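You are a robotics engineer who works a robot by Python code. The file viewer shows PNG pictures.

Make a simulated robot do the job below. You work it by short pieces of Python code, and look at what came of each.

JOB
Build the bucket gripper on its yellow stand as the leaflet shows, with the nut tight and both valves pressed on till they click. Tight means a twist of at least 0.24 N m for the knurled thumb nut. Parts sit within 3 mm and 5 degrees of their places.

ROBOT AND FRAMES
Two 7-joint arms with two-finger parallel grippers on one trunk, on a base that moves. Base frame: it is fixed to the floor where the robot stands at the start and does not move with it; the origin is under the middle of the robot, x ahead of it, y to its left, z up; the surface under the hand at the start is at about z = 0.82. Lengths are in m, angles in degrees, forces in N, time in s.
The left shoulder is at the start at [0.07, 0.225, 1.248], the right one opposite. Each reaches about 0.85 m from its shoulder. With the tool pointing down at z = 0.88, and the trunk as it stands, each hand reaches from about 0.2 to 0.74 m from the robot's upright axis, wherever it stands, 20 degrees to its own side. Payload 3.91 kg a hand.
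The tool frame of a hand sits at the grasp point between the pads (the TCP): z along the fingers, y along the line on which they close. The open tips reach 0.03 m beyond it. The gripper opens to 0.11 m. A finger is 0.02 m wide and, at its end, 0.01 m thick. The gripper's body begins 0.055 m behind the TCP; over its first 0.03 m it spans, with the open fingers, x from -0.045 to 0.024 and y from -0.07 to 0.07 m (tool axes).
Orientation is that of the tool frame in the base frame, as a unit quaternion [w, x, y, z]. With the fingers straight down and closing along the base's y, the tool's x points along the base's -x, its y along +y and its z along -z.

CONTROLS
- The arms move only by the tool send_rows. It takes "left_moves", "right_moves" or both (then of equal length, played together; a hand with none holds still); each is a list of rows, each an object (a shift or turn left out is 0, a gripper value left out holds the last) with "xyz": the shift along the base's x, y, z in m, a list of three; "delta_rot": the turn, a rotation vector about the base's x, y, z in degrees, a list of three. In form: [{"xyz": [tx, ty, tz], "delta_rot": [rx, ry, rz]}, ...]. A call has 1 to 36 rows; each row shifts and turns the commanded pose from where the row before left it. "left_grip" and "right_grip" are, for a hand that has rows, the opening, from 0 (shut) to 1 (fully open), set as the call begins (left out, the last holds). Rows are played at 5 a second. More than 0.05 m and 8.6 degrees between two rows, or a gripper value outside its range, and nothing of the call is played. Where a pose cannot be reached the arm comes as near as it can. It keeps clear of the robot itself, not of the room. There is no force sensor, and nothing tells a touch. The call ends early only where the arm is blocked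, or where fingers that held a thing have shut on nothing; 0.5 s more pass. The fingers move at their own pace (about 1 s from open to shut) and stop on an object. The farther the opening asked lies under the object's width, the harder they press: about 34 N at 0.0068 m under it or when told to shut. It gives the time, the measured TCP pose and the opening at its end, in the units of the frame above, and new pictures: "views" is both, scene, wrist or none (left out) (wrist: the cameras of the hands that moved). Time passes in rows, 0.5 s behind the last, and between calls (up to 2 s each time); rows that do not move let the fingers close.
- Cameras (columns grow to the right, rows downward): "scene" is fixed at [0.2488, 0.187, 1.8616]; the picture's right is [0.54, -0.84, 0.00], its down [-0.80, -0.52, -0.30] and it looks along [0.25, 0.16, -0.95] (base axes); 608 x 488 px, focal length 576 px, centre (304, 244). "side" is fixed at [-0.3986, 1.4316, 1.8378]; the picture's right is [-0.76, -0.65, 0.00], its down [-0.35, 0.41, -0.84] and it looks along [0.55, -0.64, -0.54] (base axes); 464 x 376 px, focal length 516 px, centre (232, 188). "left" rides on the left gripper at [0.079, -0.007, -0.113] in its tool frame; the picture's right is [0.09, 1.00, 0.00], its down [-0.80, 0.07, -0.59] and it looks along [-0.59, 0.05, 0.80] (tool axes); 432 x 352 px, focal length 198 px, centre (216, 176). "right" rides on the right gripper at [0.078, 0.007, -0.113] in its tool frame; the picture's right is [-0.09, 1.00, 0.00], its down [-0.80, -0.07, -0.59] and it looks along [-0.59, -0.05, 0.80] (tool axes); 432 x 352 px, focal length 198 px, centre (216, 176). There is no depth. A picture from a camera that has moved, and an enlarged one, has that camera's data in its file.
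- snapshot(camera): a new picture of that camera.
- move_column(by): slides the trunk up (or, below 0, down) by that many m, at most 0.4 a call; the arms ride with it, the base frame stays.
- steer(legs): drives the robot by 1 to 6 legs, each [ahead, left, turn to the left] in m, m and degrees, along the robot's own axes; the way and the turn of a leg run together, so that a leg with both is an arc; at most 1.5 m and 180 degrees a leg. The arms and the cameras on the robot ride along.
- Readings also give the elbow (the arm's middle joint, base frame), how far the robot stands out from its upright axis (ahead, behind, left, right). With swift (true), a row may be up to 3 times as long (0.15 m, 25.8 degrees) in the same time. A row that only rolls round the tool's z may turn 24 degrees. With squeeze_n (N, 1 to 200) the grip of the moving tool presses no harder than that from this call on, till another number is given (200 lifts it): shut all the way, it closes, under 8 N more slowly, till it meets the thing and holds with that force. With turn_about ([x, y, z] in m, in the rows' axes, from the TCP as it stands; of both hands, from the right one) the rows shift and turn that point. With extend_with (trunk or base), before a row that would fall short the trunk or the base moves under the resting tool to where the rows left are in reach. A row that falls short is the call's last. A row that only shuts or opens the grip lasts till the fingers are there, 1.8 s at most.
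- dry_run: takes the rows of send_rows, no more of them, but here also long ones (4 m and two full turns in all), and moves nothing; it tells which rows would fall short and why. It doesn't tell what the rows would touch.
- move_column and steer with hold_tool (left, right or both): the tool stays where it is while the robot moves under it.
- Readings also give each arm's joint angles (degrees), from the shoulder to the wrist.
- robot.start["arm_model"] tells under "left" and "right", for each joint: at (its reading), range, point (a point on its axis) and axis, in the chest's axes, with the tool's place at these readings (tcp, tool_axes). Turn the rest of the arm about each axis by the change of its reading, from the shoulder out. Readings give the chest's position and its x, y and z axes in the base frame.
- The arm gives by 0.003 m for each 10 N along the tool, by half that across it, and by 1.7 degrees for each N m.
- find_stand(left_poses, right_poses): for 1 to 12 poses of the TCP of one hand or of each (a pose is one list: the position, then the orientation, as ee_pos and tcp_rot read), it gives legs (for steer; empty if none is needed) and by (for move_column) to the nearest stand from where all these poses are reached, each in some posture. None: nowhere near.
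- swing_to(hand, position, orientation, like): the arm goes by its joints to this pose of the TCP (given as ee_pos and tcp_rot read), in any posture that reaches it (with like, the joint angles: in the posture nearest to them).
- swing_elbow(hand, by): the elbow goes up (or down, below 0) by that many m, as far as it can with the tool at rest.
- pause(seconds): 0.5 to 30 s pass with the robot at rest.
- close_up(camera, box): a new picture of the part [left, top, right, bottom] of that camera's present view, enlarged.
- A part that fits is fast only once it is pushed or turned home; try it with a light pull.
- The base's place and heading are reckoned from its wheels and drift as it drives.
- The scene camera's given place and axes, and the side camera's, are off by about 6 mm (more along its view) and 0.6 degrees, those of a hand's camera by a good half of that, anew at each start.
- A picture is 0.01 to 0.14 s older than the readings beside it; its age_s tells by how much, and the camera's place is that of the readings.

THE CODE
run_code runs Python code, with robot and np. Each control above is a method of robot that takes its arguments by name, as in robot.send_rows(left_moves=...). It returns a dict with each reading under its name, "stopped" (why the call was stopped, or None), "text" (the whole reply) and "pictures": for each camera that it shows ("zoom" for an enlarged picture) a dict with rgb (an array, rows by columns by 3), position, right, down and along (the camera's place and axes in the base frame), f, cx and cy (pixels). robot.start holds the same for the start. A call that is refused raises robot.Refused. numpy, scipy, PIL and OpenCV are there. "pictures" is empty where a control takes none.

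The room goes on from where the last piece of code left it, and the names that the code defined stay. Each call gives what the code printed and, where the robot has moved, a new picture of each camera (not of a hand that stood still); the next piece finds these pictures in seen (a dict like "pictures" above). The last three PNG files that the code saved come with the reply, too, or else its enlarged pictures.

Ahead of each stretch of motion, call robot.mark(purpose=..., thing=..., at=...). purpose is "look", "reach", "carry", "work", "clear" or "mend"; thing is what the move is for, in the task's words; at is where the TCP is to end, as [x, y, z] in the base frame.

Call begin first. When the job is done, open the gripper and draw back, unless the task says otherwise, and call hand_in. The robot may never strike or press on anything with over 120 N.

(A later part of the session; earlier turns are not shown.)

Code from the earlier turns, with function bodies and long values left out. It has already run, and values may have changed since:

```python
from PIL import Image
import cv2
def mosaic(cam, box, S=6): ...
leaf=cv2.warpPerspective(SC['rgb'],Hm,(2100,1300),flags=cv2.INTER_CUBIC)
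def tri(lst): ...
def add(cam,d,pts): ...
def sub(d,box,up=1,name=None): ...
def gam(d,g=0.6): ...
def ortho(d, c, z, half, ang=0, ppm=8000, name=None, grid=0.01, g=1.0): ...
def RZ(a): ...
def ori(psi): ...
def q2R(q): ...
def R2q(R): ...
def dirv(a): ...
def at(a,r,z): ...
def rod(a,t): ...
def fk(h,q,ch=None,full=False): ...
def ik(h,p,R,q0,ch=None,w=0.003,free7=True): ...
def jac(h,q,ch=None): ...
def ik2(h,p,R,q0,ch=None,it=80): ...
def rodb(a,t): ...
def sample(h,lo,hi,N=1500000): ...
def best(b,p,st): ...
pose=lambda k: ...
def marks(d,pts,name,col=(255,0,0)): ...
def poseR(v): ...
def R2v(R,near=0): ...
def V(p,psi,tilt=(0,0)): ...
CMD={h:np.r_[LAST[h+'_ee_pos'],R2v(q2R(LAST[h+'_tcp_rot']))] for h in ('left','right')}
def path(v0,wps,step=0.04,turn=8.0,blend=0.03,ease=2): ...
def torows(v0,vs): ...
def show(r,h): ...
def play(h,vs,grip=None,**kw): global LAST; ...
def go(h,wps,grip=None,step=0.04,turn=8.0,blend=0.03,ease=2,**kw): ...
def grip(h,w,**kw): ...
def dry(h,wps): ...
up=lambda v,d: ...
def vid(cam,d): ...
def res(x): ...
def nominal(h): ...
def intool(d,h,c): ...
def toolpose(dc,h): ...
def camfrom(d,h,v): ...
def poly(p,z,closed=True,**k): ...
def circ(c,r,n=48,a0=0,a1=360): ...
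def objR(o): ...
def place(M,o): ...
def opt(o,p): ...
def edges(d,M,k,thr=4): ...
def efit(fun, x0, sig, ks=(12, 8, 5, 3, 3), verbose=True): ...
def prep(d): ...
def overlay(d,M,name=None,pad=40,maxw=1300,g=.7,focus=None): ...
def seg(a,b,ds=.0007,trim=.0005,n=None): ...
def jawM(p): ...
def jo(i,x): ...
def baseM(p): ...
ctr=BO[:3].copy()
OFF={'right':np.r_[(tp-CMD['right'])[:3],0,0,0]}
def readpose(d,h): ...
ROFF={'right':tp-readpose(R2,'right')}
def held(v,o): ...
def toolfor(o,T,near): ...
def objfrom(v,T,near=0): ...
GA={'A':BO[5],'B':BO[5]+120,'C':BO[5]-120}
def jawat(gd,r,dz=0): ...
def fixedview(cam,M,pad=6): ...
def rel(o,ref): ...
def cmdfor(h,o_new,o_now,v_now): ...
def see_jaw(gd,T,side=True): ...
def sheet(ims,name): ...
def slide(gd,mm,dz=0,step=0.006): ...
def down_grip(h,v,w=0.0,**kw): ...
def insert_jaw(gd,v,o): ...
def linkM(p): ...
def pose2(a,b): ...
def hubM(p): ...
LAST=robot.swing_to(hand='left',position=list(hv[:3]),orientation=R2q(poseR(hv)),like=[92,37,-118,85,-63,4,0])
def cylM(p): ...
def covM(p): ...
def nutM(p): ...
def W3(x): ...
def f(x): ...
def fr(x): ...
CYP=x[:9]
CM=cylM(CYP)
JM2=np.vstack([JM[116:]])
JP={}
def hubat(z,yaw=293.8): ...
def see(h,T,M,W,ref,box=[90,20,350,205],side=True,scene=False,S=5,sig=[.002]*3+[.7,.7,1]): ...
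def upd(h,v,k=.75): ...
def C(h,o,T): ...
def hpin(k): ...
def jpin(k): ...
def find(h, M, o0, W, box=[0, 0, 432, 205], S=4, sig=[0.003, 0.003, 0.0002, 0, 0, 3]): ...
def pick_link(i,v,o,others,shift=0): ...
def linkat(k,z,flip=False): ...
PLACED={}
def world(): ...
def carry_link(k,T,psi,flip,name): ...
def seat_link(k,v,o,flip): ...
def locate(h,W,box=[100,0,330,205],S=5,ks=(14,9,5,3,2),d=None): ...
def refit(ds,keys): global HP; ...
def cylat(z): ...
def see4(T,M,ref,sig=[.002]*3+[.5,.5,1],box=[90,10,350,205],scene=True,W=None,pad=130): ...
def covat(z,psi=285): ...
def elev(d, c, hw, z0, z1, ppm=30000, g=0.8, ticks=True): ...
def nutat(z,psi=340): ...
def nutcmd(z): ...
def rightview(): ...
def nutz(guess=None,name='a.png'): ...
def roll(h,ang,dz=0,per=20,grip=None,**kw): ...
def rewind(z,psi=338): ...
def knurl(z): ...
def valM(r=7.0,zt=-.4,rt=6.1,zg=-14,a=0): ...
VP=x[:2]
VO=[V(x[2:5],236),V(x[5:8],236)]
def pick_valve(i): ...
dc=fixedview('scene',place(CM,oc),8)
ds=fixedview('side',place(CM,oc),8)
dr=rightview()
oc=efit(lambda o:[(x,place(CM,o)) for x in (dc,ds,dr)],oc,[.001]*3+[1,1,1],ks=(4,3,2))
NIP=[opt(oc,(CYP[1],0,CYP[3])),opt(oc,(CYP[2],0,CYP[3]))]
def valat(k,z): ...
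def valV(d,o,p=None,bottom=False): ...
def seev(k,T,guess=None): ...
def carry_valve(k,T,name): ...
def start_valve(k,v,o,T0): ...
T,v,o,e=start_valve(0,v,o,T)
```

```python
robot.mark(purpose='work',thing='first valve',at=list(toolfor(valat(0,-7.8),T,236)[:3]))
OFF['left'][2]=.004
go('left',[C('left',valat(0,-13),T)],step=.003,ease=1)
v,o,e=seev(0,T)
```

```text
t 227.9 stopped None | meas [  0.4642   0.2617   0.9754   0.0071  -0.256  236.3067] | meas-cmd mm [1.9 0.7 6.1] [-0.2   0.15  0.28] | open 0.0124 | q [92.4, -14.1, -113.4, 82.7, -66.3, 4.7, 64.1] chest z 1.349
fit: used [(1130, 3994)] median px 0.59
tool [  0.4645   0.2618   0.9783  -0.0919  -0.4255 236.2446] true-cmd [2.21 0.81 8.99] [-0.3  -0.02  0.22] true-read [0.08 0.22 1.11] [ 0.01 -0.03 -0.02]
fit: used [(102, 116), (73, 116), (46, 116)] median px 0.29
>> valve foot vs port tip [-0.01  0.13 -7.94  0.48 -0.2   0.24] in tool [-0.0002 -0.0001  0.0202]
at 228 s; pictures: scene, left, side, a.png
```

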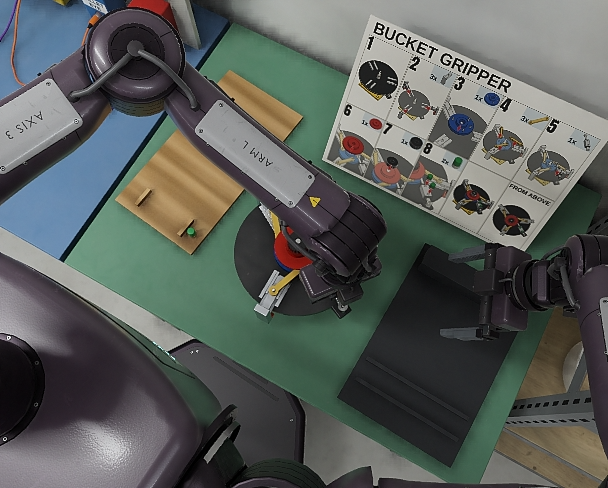

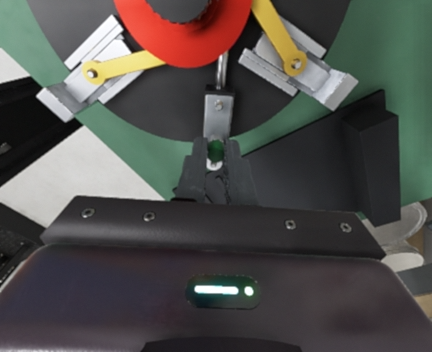

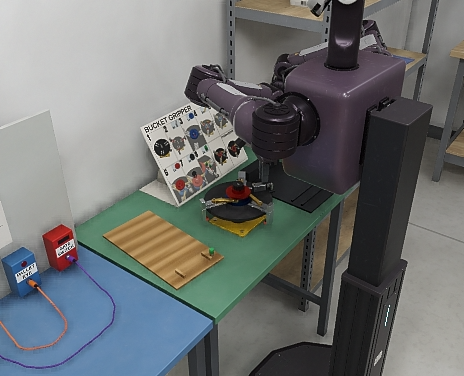

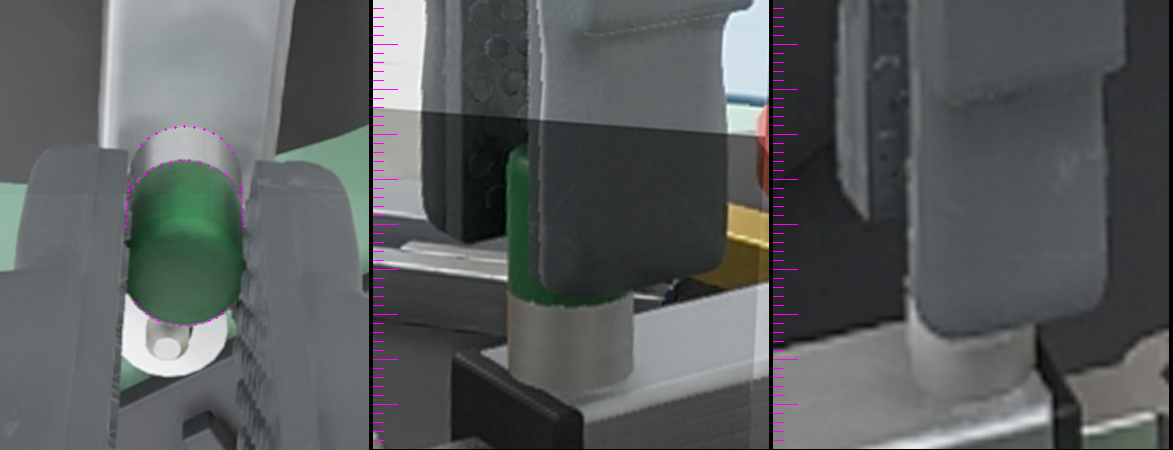

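```python
go('left',[C('left',valat(0,-5.8),T)],step=.004,ease=1)
v,o,e=seev(0,T)
def cylnow():
    ds=fixedview('side',place(CM,oc),8);dr=rightview()
    o=efit(lambda o:[(x,place(CM,o)) for x in (ds,dr)],oc,[.0005,.0005,.002,1,1,.3],ks=(8,5,3,2));print('cylinder vs seated',rel(o,oc))
    Image.fromarray(elev(dr,(NIP[0]+NIP[1])/2,.06,.9,.97,ppm=9000)).save('b.png')
cylnow()
```

```text
t 228.9 stopped None | meas [  0.4657   0.2622   0.9753   0.263   -0.2496 236.1045] | meas-cmd mm [ 3.4  1.2 -1.2] [0.06 0.16 0.08] | open 0.0124 | q [92.6, -14.1, -113.2, 83.1, -66.7, 4.7, 64.3] chest z 1.3484
fit: used [(1173, 3994)] median px 0.61
tool [  0.4645   0.2619   0.9792   0.2321  -0.4025 236.1498] true-cmd [2.15 0.9  2.68] [0.02 0.   0.12] true-read [ 0.29 -0.65  2.99] [ 0.01 -0.18 -0.09]
fit: used [(102, 116), (80, 116), (38, 116)] median px 0.28
>> valve foot vs port tip [-0.26 -0.15 -7.13  0.18  0.25  0.15] in tool [-0.0003 -0.0001  0.0203]
fit: used [(146, 260), (192, 260)] median px 0.27
cylinder vs seated [ 0.01 -0.1   0.79  0.11  0.03 -0.07]
at 229 s; pictures: scene, side, a.png, b.png
```

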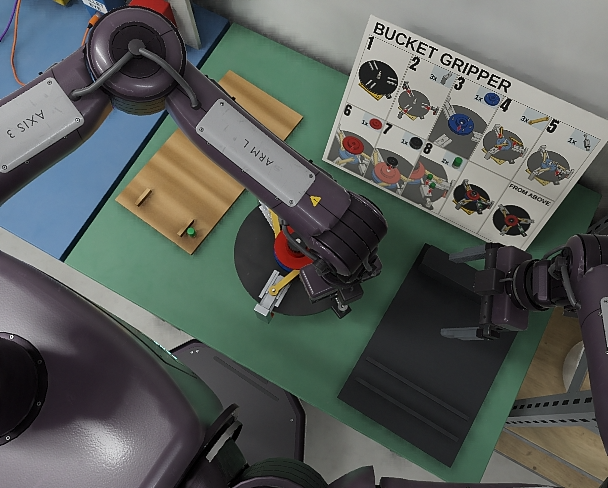

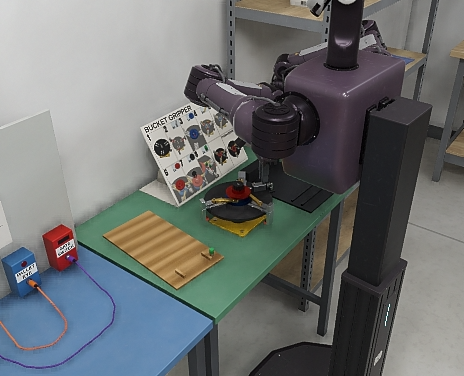

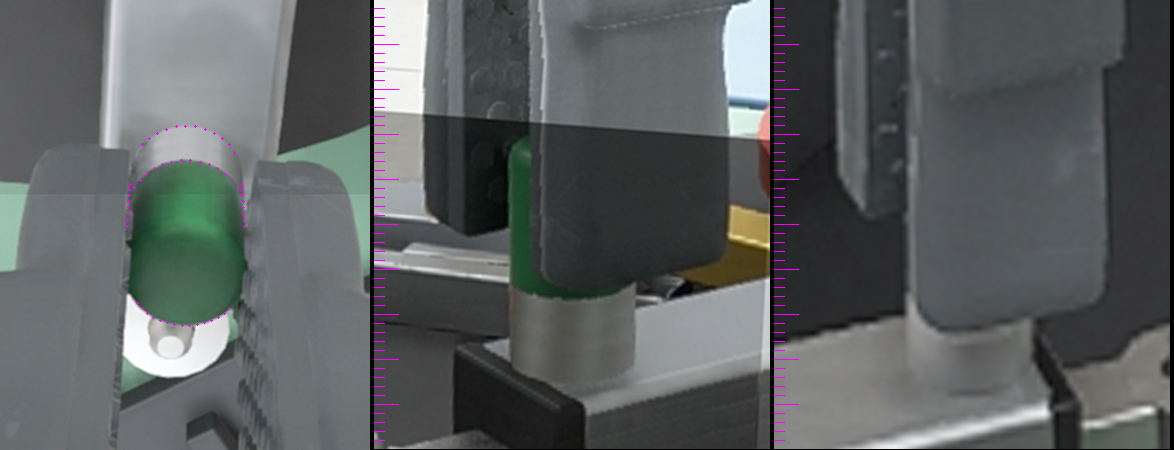

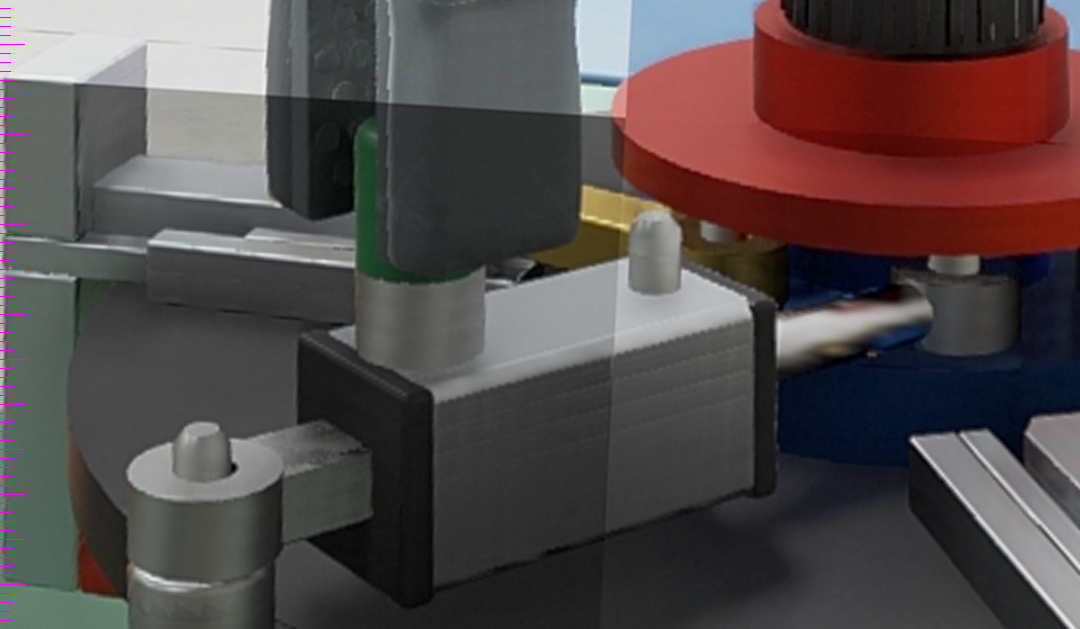

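```python
play('left',[C('left',valat(0,-8.2),T)])
robot.mark(purpose='clear',thing='first valve',at=list(CMD['left'][:3]+[0,0,.05]))
grip('left',0.028)
OFFV=OFF['left'].copy();OFF['left']=np.r_[.0018,.0008,.0026,0,.2,0]
gv=V(VO[1][:3]+[0,0,.0192],236)
robot.mark(purpose='reach',thing='second valve',at=list(gv[:3]))
hv=up(gv-OFF['left'],.022);a=CMD['left'].copy();a[2]=1.03;b=hv.copy();b[2]=1.01
go('left',[a,b,hv],blend=0.035,ease=3)
d=prep(mosaic('left',[150,90,290,190],6));rp=readpose(d,'left')+ROFF['left'];rp[:3]=(rp[:3]+LAST['left_ee_pos']+ROFF['left'][:3])/2
d=camfrom(d,'left',rp)
v=efit(lambda v:[(camfrom(d,'left',v),valV(d,VO[1]))],rp,[.002,.002,.0005,0,0,0],ks=(12,8,5,3,2));print(v,v-CMD['left'],v-rp)
overlay(camfrom(d,'left',v),valV(d,VO[1]),'a.png',maxw=500,pad=150);cylnow()
```

```text
t 229.3 stopped None | meas [  0.4639   0.2627   0.9747   0.263   -0.2496 236.1045] | meas-cmd mm [1.6 1.7 0.6] [0.06 0.16 0.08] | open 0.0124 | q [92.5, -14.0, -113.4, 83.0, -66.5, 4.6, 64.2] chest z 1.3486
t 230.1 stopped None | meas [  0.4659   0.2627   0.9731   0.263   -0.2493 236.2056] | meas-cmd mm [ 3.6  1.7 -1. ] [0.06 0.16 0.18] | open 0.0284 | q [92.4, -14.1, -113.5, 82.7, -66.5, 4.7, 64.0] chest z 1.3486
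t 233.4 stopped None | meas [  0.435    0.5529   0.8912   0.263   -0.2496 236.1045] | meas-cmd mm [ 1.3 -0.1 -0.8] [ 0.26 -0.05  0.1 ] | open 0.0284 | q [85.6, 38.3, -126.9, 115.4, -54.5, -19.6, 38.6] chest z 1.3483
fit: used [(88, 92)] median px 0.27
[  0.4358   0.5526   0.8935   0.2423  -0.2836 236.2222] [ 0.0021 -0.0004  0.0015  0.2423 -0.0836  0.2222] [-0.0005  0.      0.0001  0.      0.      0.    ]
fit: used [(136, 260), (183, 260)] median px 0.27
cylinder vs seated [ 0.02 -0.04  0.05  0.36  0.02 -0.16]
at 233 s; pictures: scene, left, side, a.png, b.png
```

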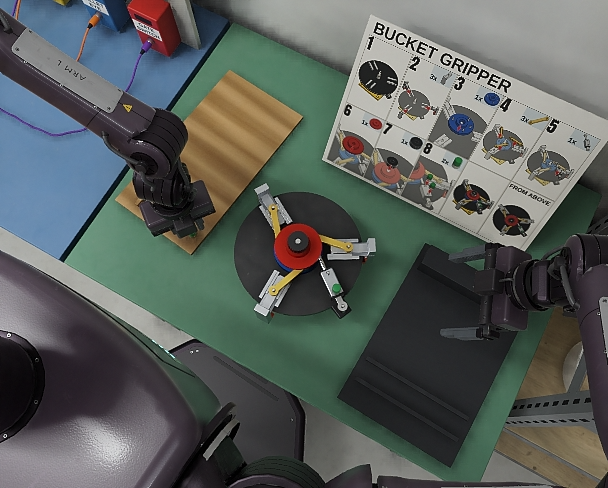

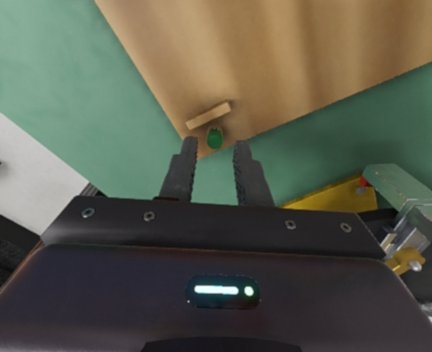

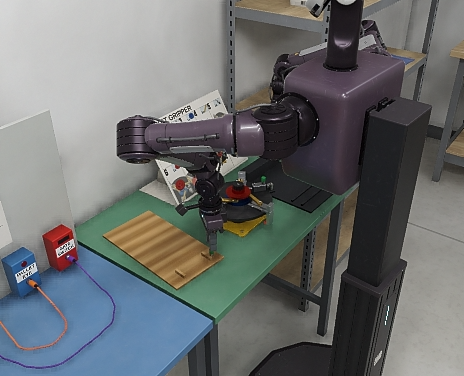

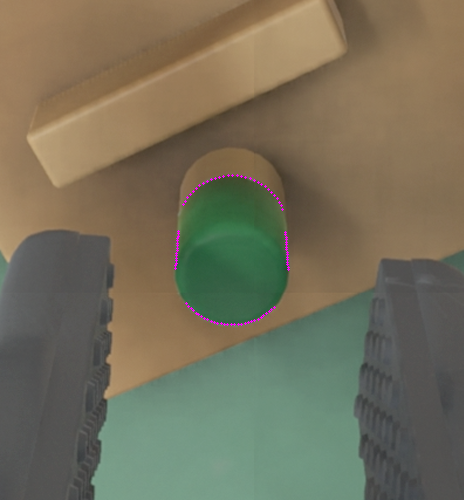

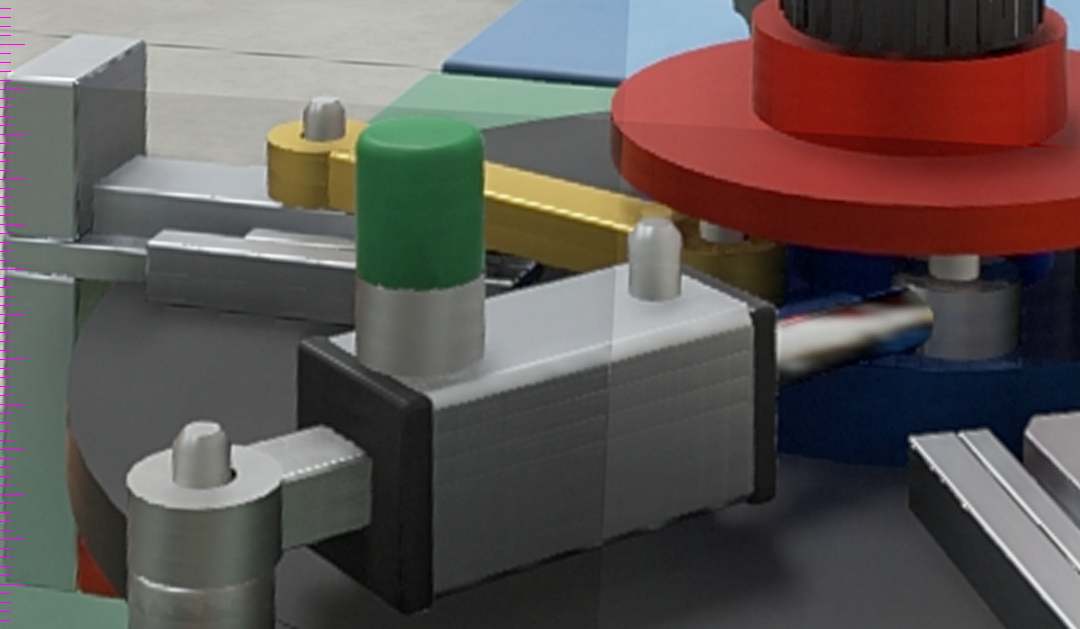

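```python
upd('left',v,.55)
T=pick_valve(1)
assert .0115<LAST['left_opening']<.0145
dc=fixedview('scene',place(CM,oc),8);ds=fixedview('side',place(CM,oc),8);dr=rightview()
n2=efit(lambda o:[(x,place(circ((0,0,0),1.82,40),o)) for x in (dc,)],V(NIP[1],0),[.001,.001,0,0,0,0],ks=(4,3,2));print(n2[:3]-NIP[1]);NIP[1]=n2[:3]
OFF['left']=OFFV.copy()
v,o,e=carry_valve(1,T,'second valve')
```

```text
t 234.4 stopped None | meas [  0.4357   0.5557   0.8712  -0.0071   0.256  236.3067] | meas-cmd mm [2.1 2.  0.6] [0.13 0.3  0.31] | open 0.0284 | q [80.4, 39.0, -124.3, 111.7, -53.9, -20.9, 34.6] chest z 1.3482
t 235.6 stopped None | meas [  0.4365   0.5559   0.8712  -0.3573  -0.0609 236.2056] | meas-cmd mm [2.9 2.2 0.6] [-0.22 -0.02  0.21] | open 0.0128 | q [80.5, 39.5, -124.4, 112.0, -53.4, -21.1, 34.2] chest z 1.3482
fit: used [(86, 92)] median px 0.5
[-0.29  0.99  0.03  0.    0.    0.22] in tool [-0.0014 -0.0001  0.0204]
fit: used [(40, 40)] median px 0.03
[0.     0.0003 0.    ]
t 239.1 stopped None | meas [  0.4835   0.2911   0.9881  -0.3033  -0.162  236.2056] | meas-cmd mm [2.8 1.9 0.3] [ 0.06 -0.12  0.18] | open 0.0127 | q [94.8, -8.2, -112.9, 87.0, -66.2, 5.7, 62.0] chest z 1.3471
fit: used [(1513, 3994)] median px 0.68
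tool [  0.4835   0.2896   0.991   -0.2215  -0.0593 236.1002] true-cmd [2.81 0.4  3.17] [ 0.14 -0.02  0.07] true-read [1.11 1.01 2.98] [-0.01 -0.01 -0.02]
fit: used [(108, 116), (89, 116), (42, 116)] median px 0.29
>> valve foot vs port tip [-0.17  0.84  4.56  0.27  0.08  0.1 ] in tool [-0.0014 -0.0001  0.0205]
at 239 s; pictures: scene, left, side, a.png
```

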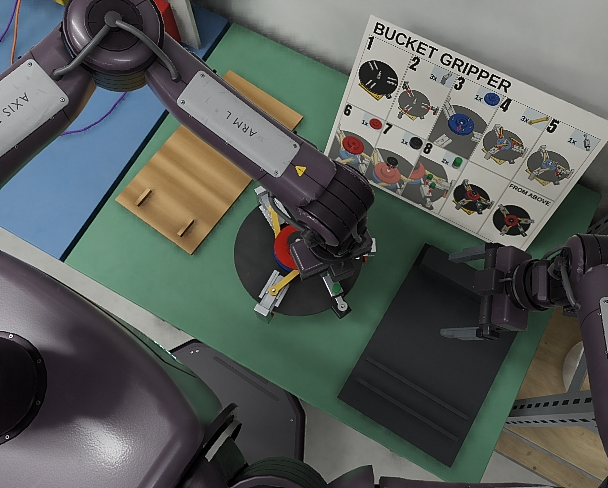

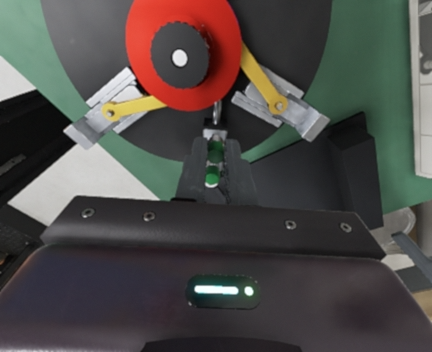

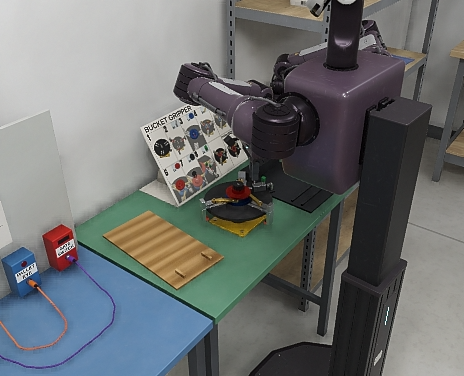

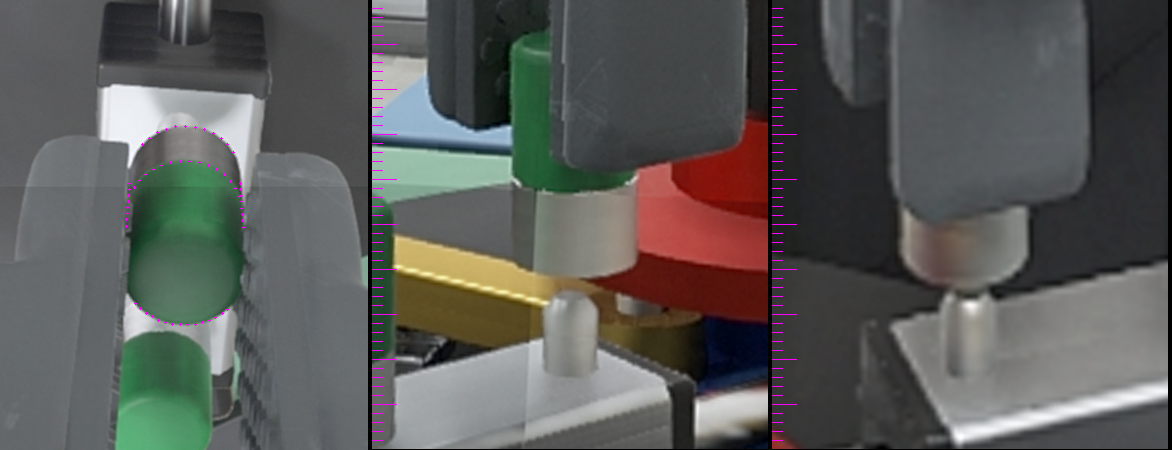

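```python
T,v,o,e=start_valve(1,v,o,T)
if e[2]<-1 and np.hypot(e[0],e[1])<1.0:
    robot.mark(purpose='work',thing='second valve',at=list(toolfor(valat(1,-7.8),T,236)[:3]))
    OFF['left'][2]=.0037
    go('left',[C('left',valat(1,-13.3),T)],step=.003,ease=1)
    v,o,e=seev(1,T)
```

```text
t 239.8 stopped None | meas [  0.4818   0.2905   0.982   -0.3573  -0.0609 236.2056] | meas-cmd mm [1.7 0.9 1.9] [ 0.18 -0.1   0.26] | open 0.0127 | q [94.1, -8.3, -113.5, 86.7, -65.7, 5.1, 61.8] chest z 1.3472
fit: used [(1447, 3994)] median px 0.63
tool [  0.4828   0.2901   0.9854  -0.3625   0.0226 236.088 ] true-cmd [2.68 0.5  5.27] [ 0.18 -0.01  0.14] true-read [1.02 1.2  2.76] [ 0.01 -0.07 -0.08]
fit: used [(111, 116), (86, 116), (29, 116)] median px 0.27
>> valve foot vs port tip [-0.09 -0.03 -1.09  0.29 -0.07  0.09] in tool [-0.0015 -0.0001  0.0205]
t 241.1 stopped None | meas [  0.4833   0.2906   0.9757  -0.5663   0.0873 236.2056] | meas-cmd mm [3.2 1.  6.3] [-0.03  0.05  0.26] | open 0.0127 | q [93.2, -8.5, -114.1, 85.7, -65.1, 4.8, 61.2] chest z 1.3476
fit: used [(1397, 3994)] median px 0.67
tool [  0.4828   0.2902   0.9785  -0.508    0.0259 236.0449] true-cmd [2.7  0.55 9.03] [ 0.03 -0.01  0.1 ] true-read [-0.04  0.28  2.78] [ 0.03 -0.03 -0.14]
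fit: used [(109, 116), (81, 116), (30, 116)] median px 0.29
>> valve foot vs port tip [-0.02  0.01 -7.95  0.32 -0.3   0.04] in tool [-0.0015 -0.0001  0.0205]
at 241 s; pictures: scene, left, side, a.png
```

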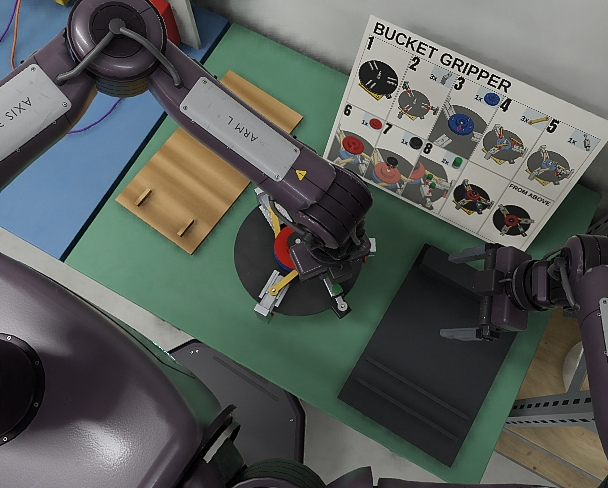

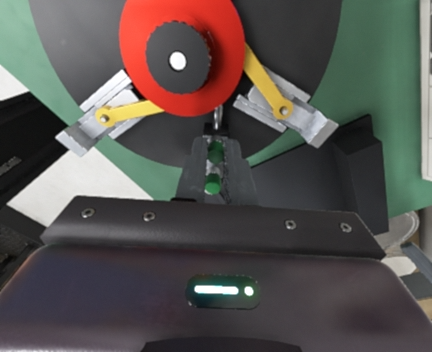

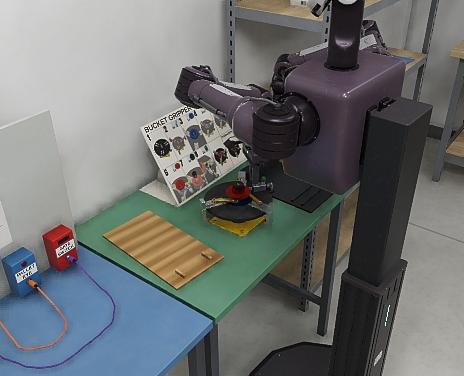

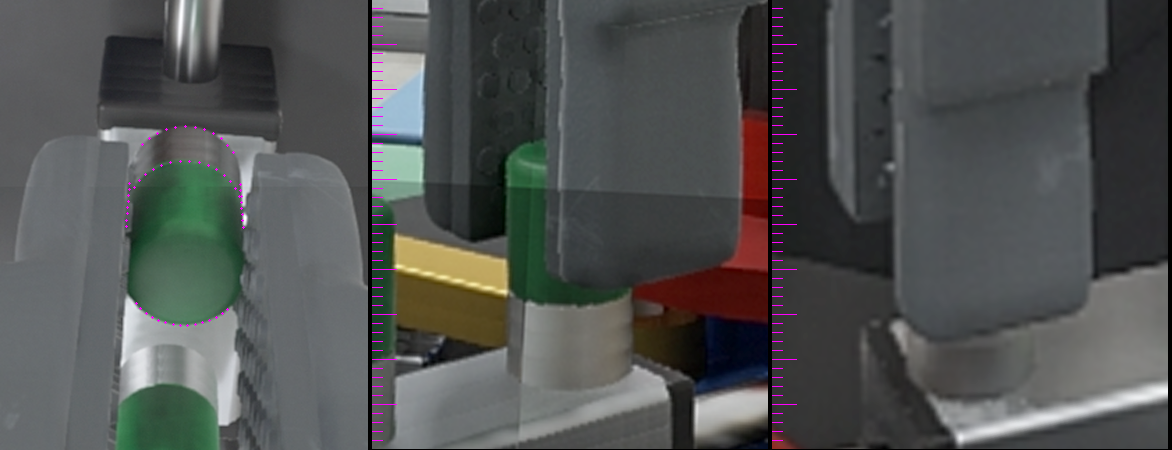

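```python
go('left',[C('left',valat(1,-5.6),T)],step=.004,ease=1)
v,o,e=seev(1,T);cylnow()
```

```text
t 242.1 stopped None | meas [  0.4832   0.2904   0.9782  -0.4652   0.1413 236.2056] | meas-cmd mm [3.1 0.8 1.1] [0.07 0.11 0.26] | open 0.0127 | q [93.5, -8.3, -113.7, 86.4, -65.5, 4.6, 61.6] chest z 1.348
fit: used [(1369, 3994)] median px 0.62
tool [  0.4827   0.2902   0.9805  -0.4261   0.0011 236.0852] true-cmd [2.61 0.54 3.31] [ 0.11 -0.04  0.14] true-read [-0.05 -0.47  2.35] [ 0.01 -0.1  -0.18]
fit: used [(111, 116), (84, 116), (28, 116)] median px 0.28
>> valve foot vs port tip [-0.05 -0.09 -5.99  0.33 -0.11  0.09] in tool [-0.0015 -0.0001  0.0205]
fit: used [(144, 260), (170, 260)] median px 0.51
cylinder vs seated [-0.02  0.28  1.67 -0.92  1.17  1.21]
at 242 s; pictures: scene, side, a.png, b.png
```

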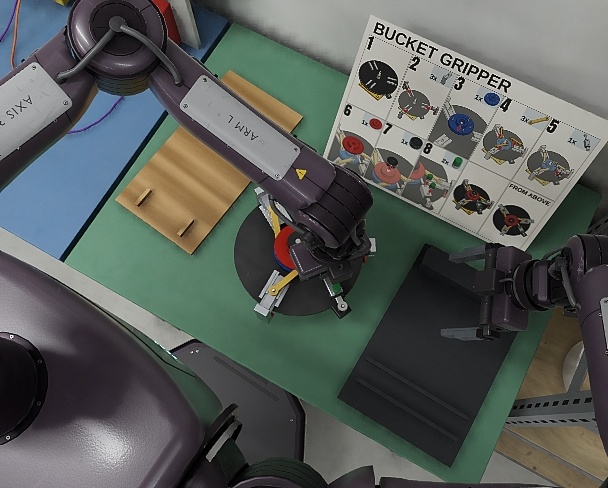

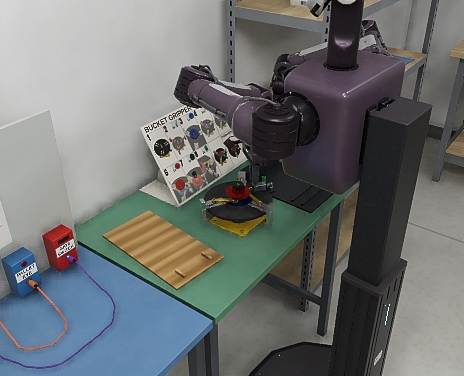

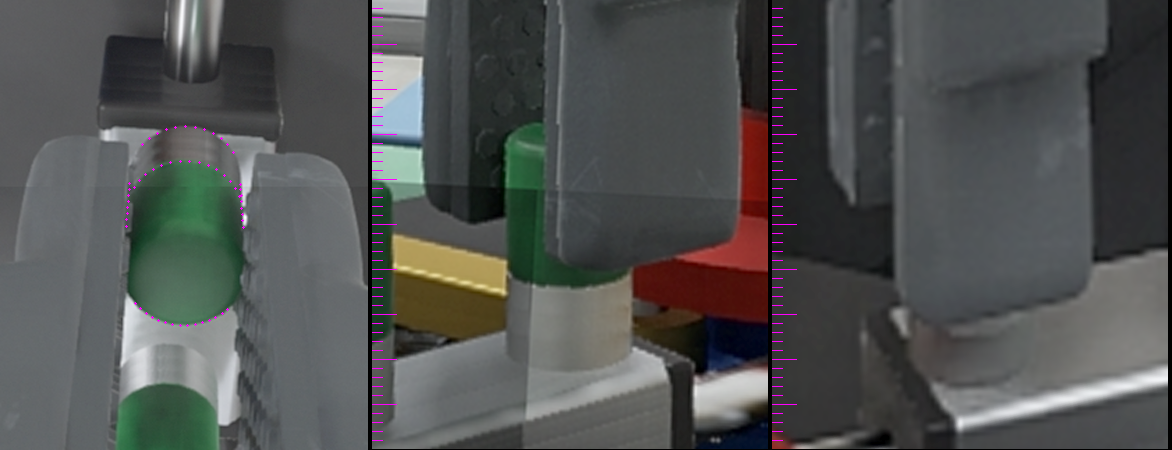

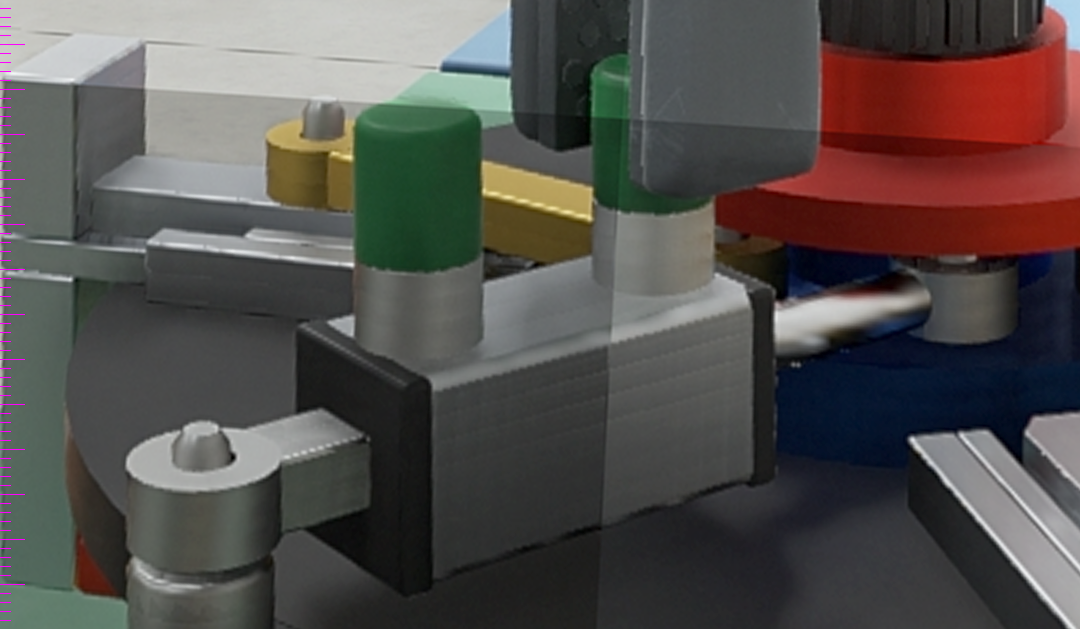

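```python
play('left',[C('left',valat(1,-8.6),T)])
end=V([.52,.62,1.08],236)
robot.mark(purpose='clear',thing='second valve',at=list(end[:3]))
grip('left',0.04)
a=CMD['left'].copy();a[2]=1.06
go('left',[a,end],grip=0.11,blend=.035,ease=3)
dc=fixedview('scene',world(),8);ds=fixedview('side',world(),8);dr=rightview()
for gd in 'ABC':
    JP[gd]=efit(lambda o:[(x,place(JM2,o)) for x in (dc,ds)],JP[gd],[.002]*3+[1,1,1],ks=(6,3,2),verbose=False);print('jaw',gd,rel(JP[gd],jawat(gd,85,-.6)))
for k,(M,o0) in PLACED.items():
    sg=[.001]*3+([0,0,0] if k=='anch' else [1,1,0] if k in('cov','nut') else [1,1,1])
    o=efit(lambda o:[(x,place(M,o)) for x in (dc,ds,dr)],o0,sg,ks=(4,3,2),verbose=False);print(k,rel(o,o0))
for k in (0,1):
    o=efit(lambda o:[(x,valV(x,o,bottom=True)) for x in (dc,ds,dr)],valat(k,-7.95),[.001]*3+[1,1,0],ks=(4,3,2),verbose=False);print('valve',k,rel(o,valat(k,-7.95)))
top=ortho(dc,ctr,.93,.15,GA['A']-180,2700,grid=0,g=.8)
sheet([top,cv2.resize(leaf[860:1210,1590:1960],(810,810),interpolation=cv2.INTER_CUBIC)],'a.png')
sheet([cv2.resize(gam(ds,.8)['rgb'],None,fx=1.5,fy=1.5,interpolation=cv2.INTER_CUBIC),gam(dr,.8)['rgb'][::-1,::-1]],'b.png')
```

```text
t 242.5 stopped None | meas [  0.4827   0.291    0.9751  -0.6203   0.1884 236.2056] | meas-cmd mm [2.6 1.4 1. ] [-0.08  0.15  0.26] | open 0.0127 | q [93.2, -8.2, -113.9, 86.2, -65.2, 4.6, 61.3] chest z 1.3481
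t 243.3 stopped None | meas [  0.4832   0.2911   0.9748  -0.4181   0.2964 236.2056] | meas-cmd mm [3.1 1.5 0.7] [0.12 0.26 0.26] | open 0.0397 | q [93.2, -8.2, -114.0, 86.1, -65.2, 4.7, 61.1] chest z 1.3481
t 246.8 stopped None | meas [  0.5236   0.6216   1.0804   0.1011   0.0538 236.0506] | meas-cmd mm [3.6 1.6 0.4] [0.1  0.05 0.05] | open 0.1097 | q [115.1, 52.2, -120.9, 117.7, -73.6, 8.3, 29.0] chest z 1.347
jaw A [ 0.45 -0.11  0.27 -0.32  0.36 -0.08]
jaw B [-0.88  0.14 -0.19  0.6   1.17  0.3 ]
jaw C [ 1.1  -0.4   0.47  0.12 -1.1  -0.27]
A [ 0.05 -0.14 -0.11  0.46 -0.22  0.23]
B [-0.49 -0.04 -0.32 -0.26 -0.13  0.06]
C [ 0.14  0.11  0.05 -0.18 -0.08 -0.13]
anch [-0.04  0.18 -0.14  0.    0.    0.  ]
cyl [ 0.19  0.39 -0.09  0.31  0.12 -0.17]
cov [ 0.01 -0.06  0.02 -0.03 -0.05  0.  ]
nut [ 0.01  0.05  0.04 -0.18  0.06  0.  ]
valve 0 [-0.19 -0.28  0.08 -0.2   0.    0.  ]
valve 1 [-0.07  0.03  0.07 -0.14 -0.33  0.  ]
at 247 s; pictures: scene, left, side, a.png, b.png
```

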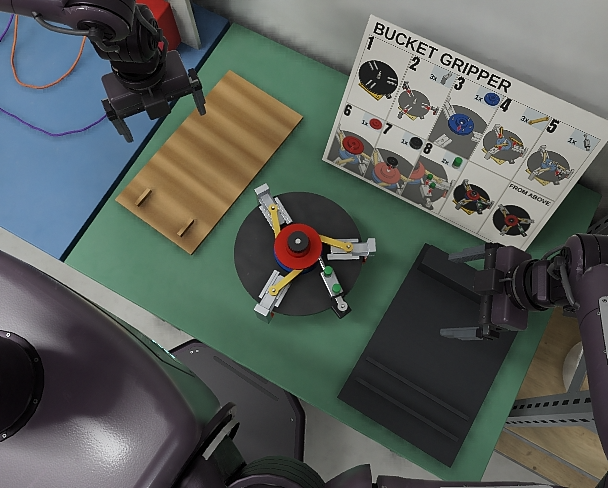

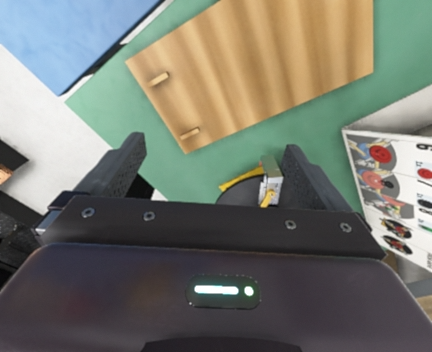

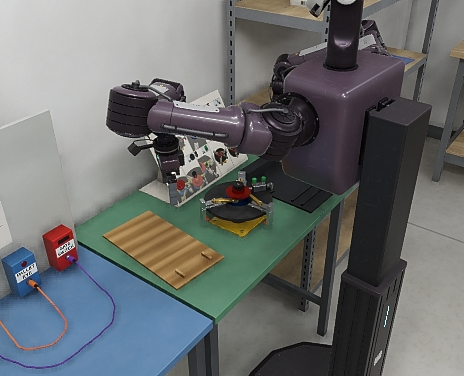

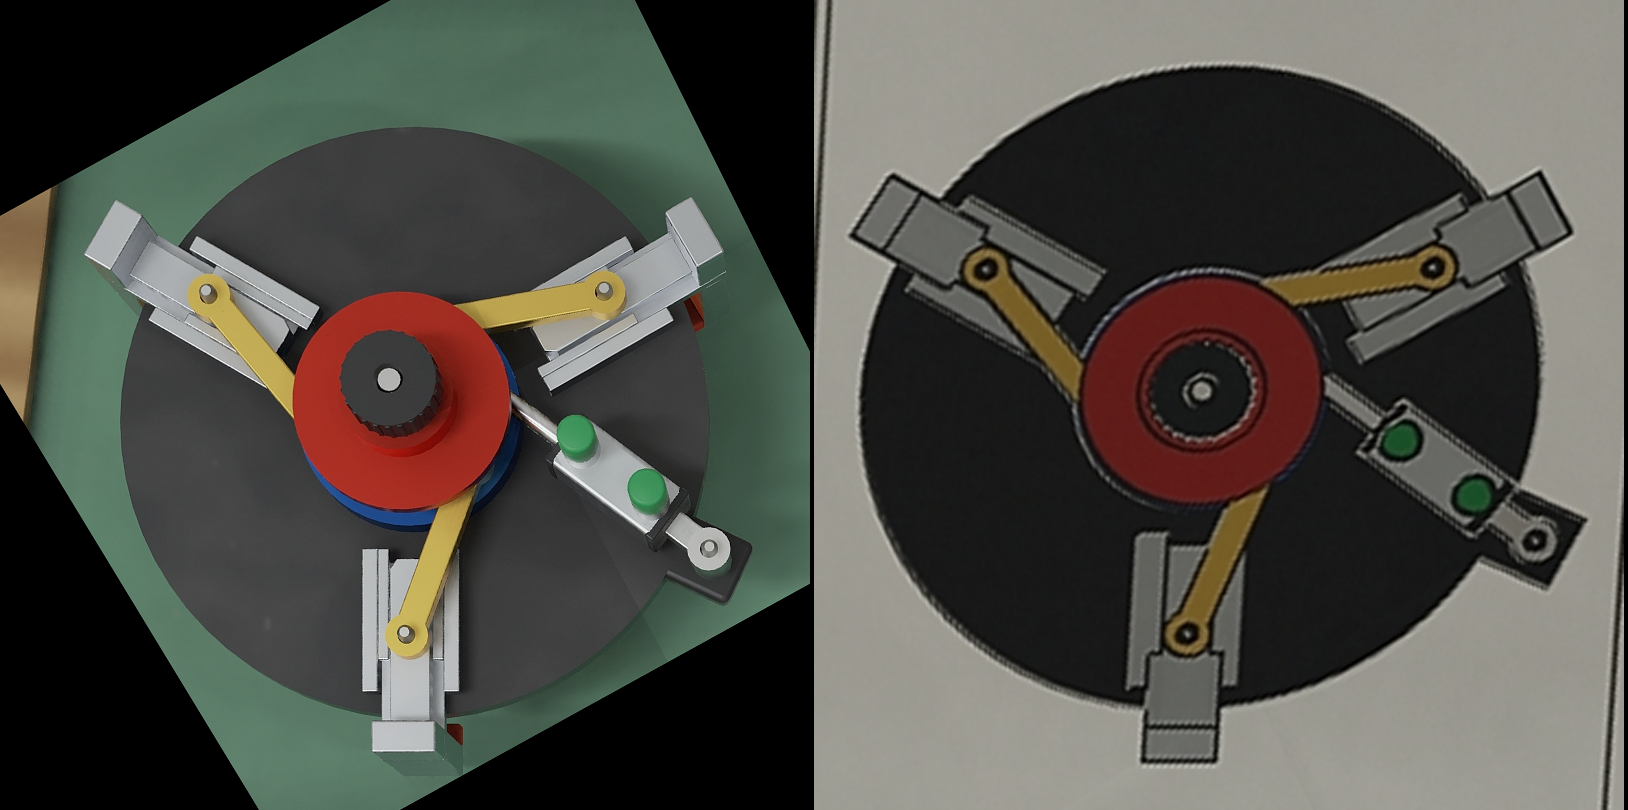

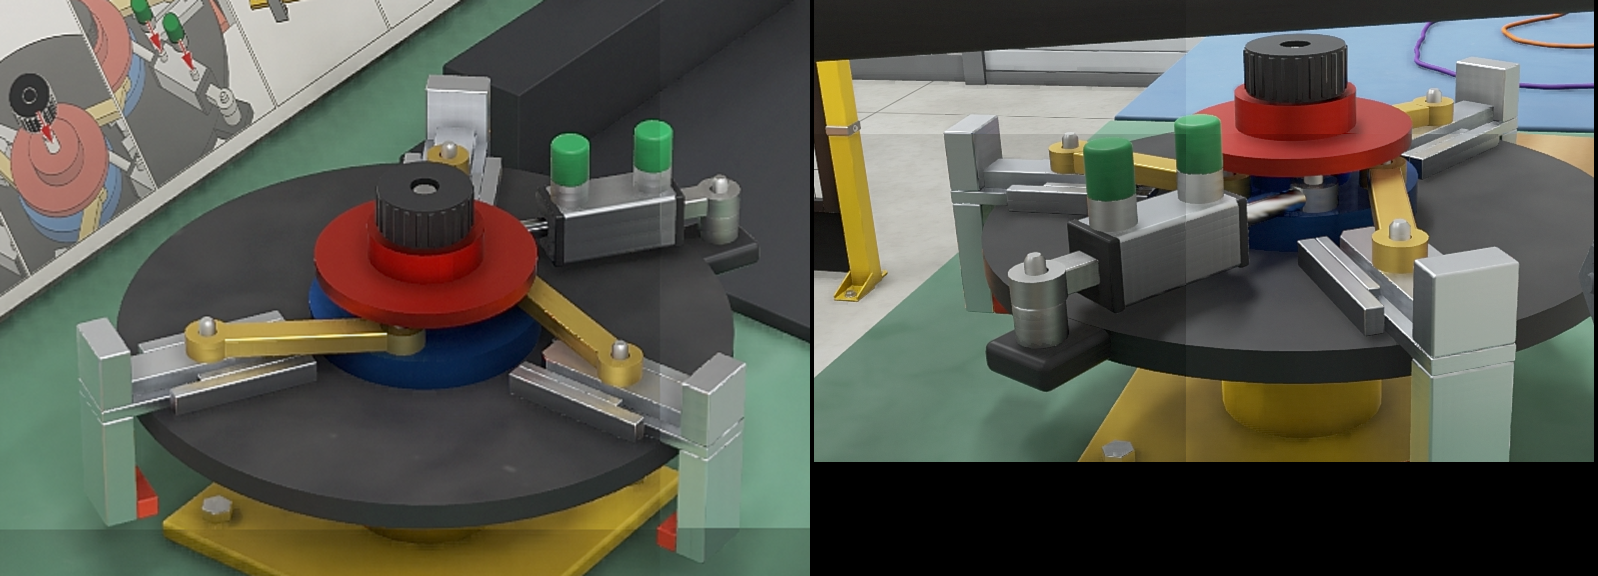

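Request:
hand_in()

```text
Handed in.
```

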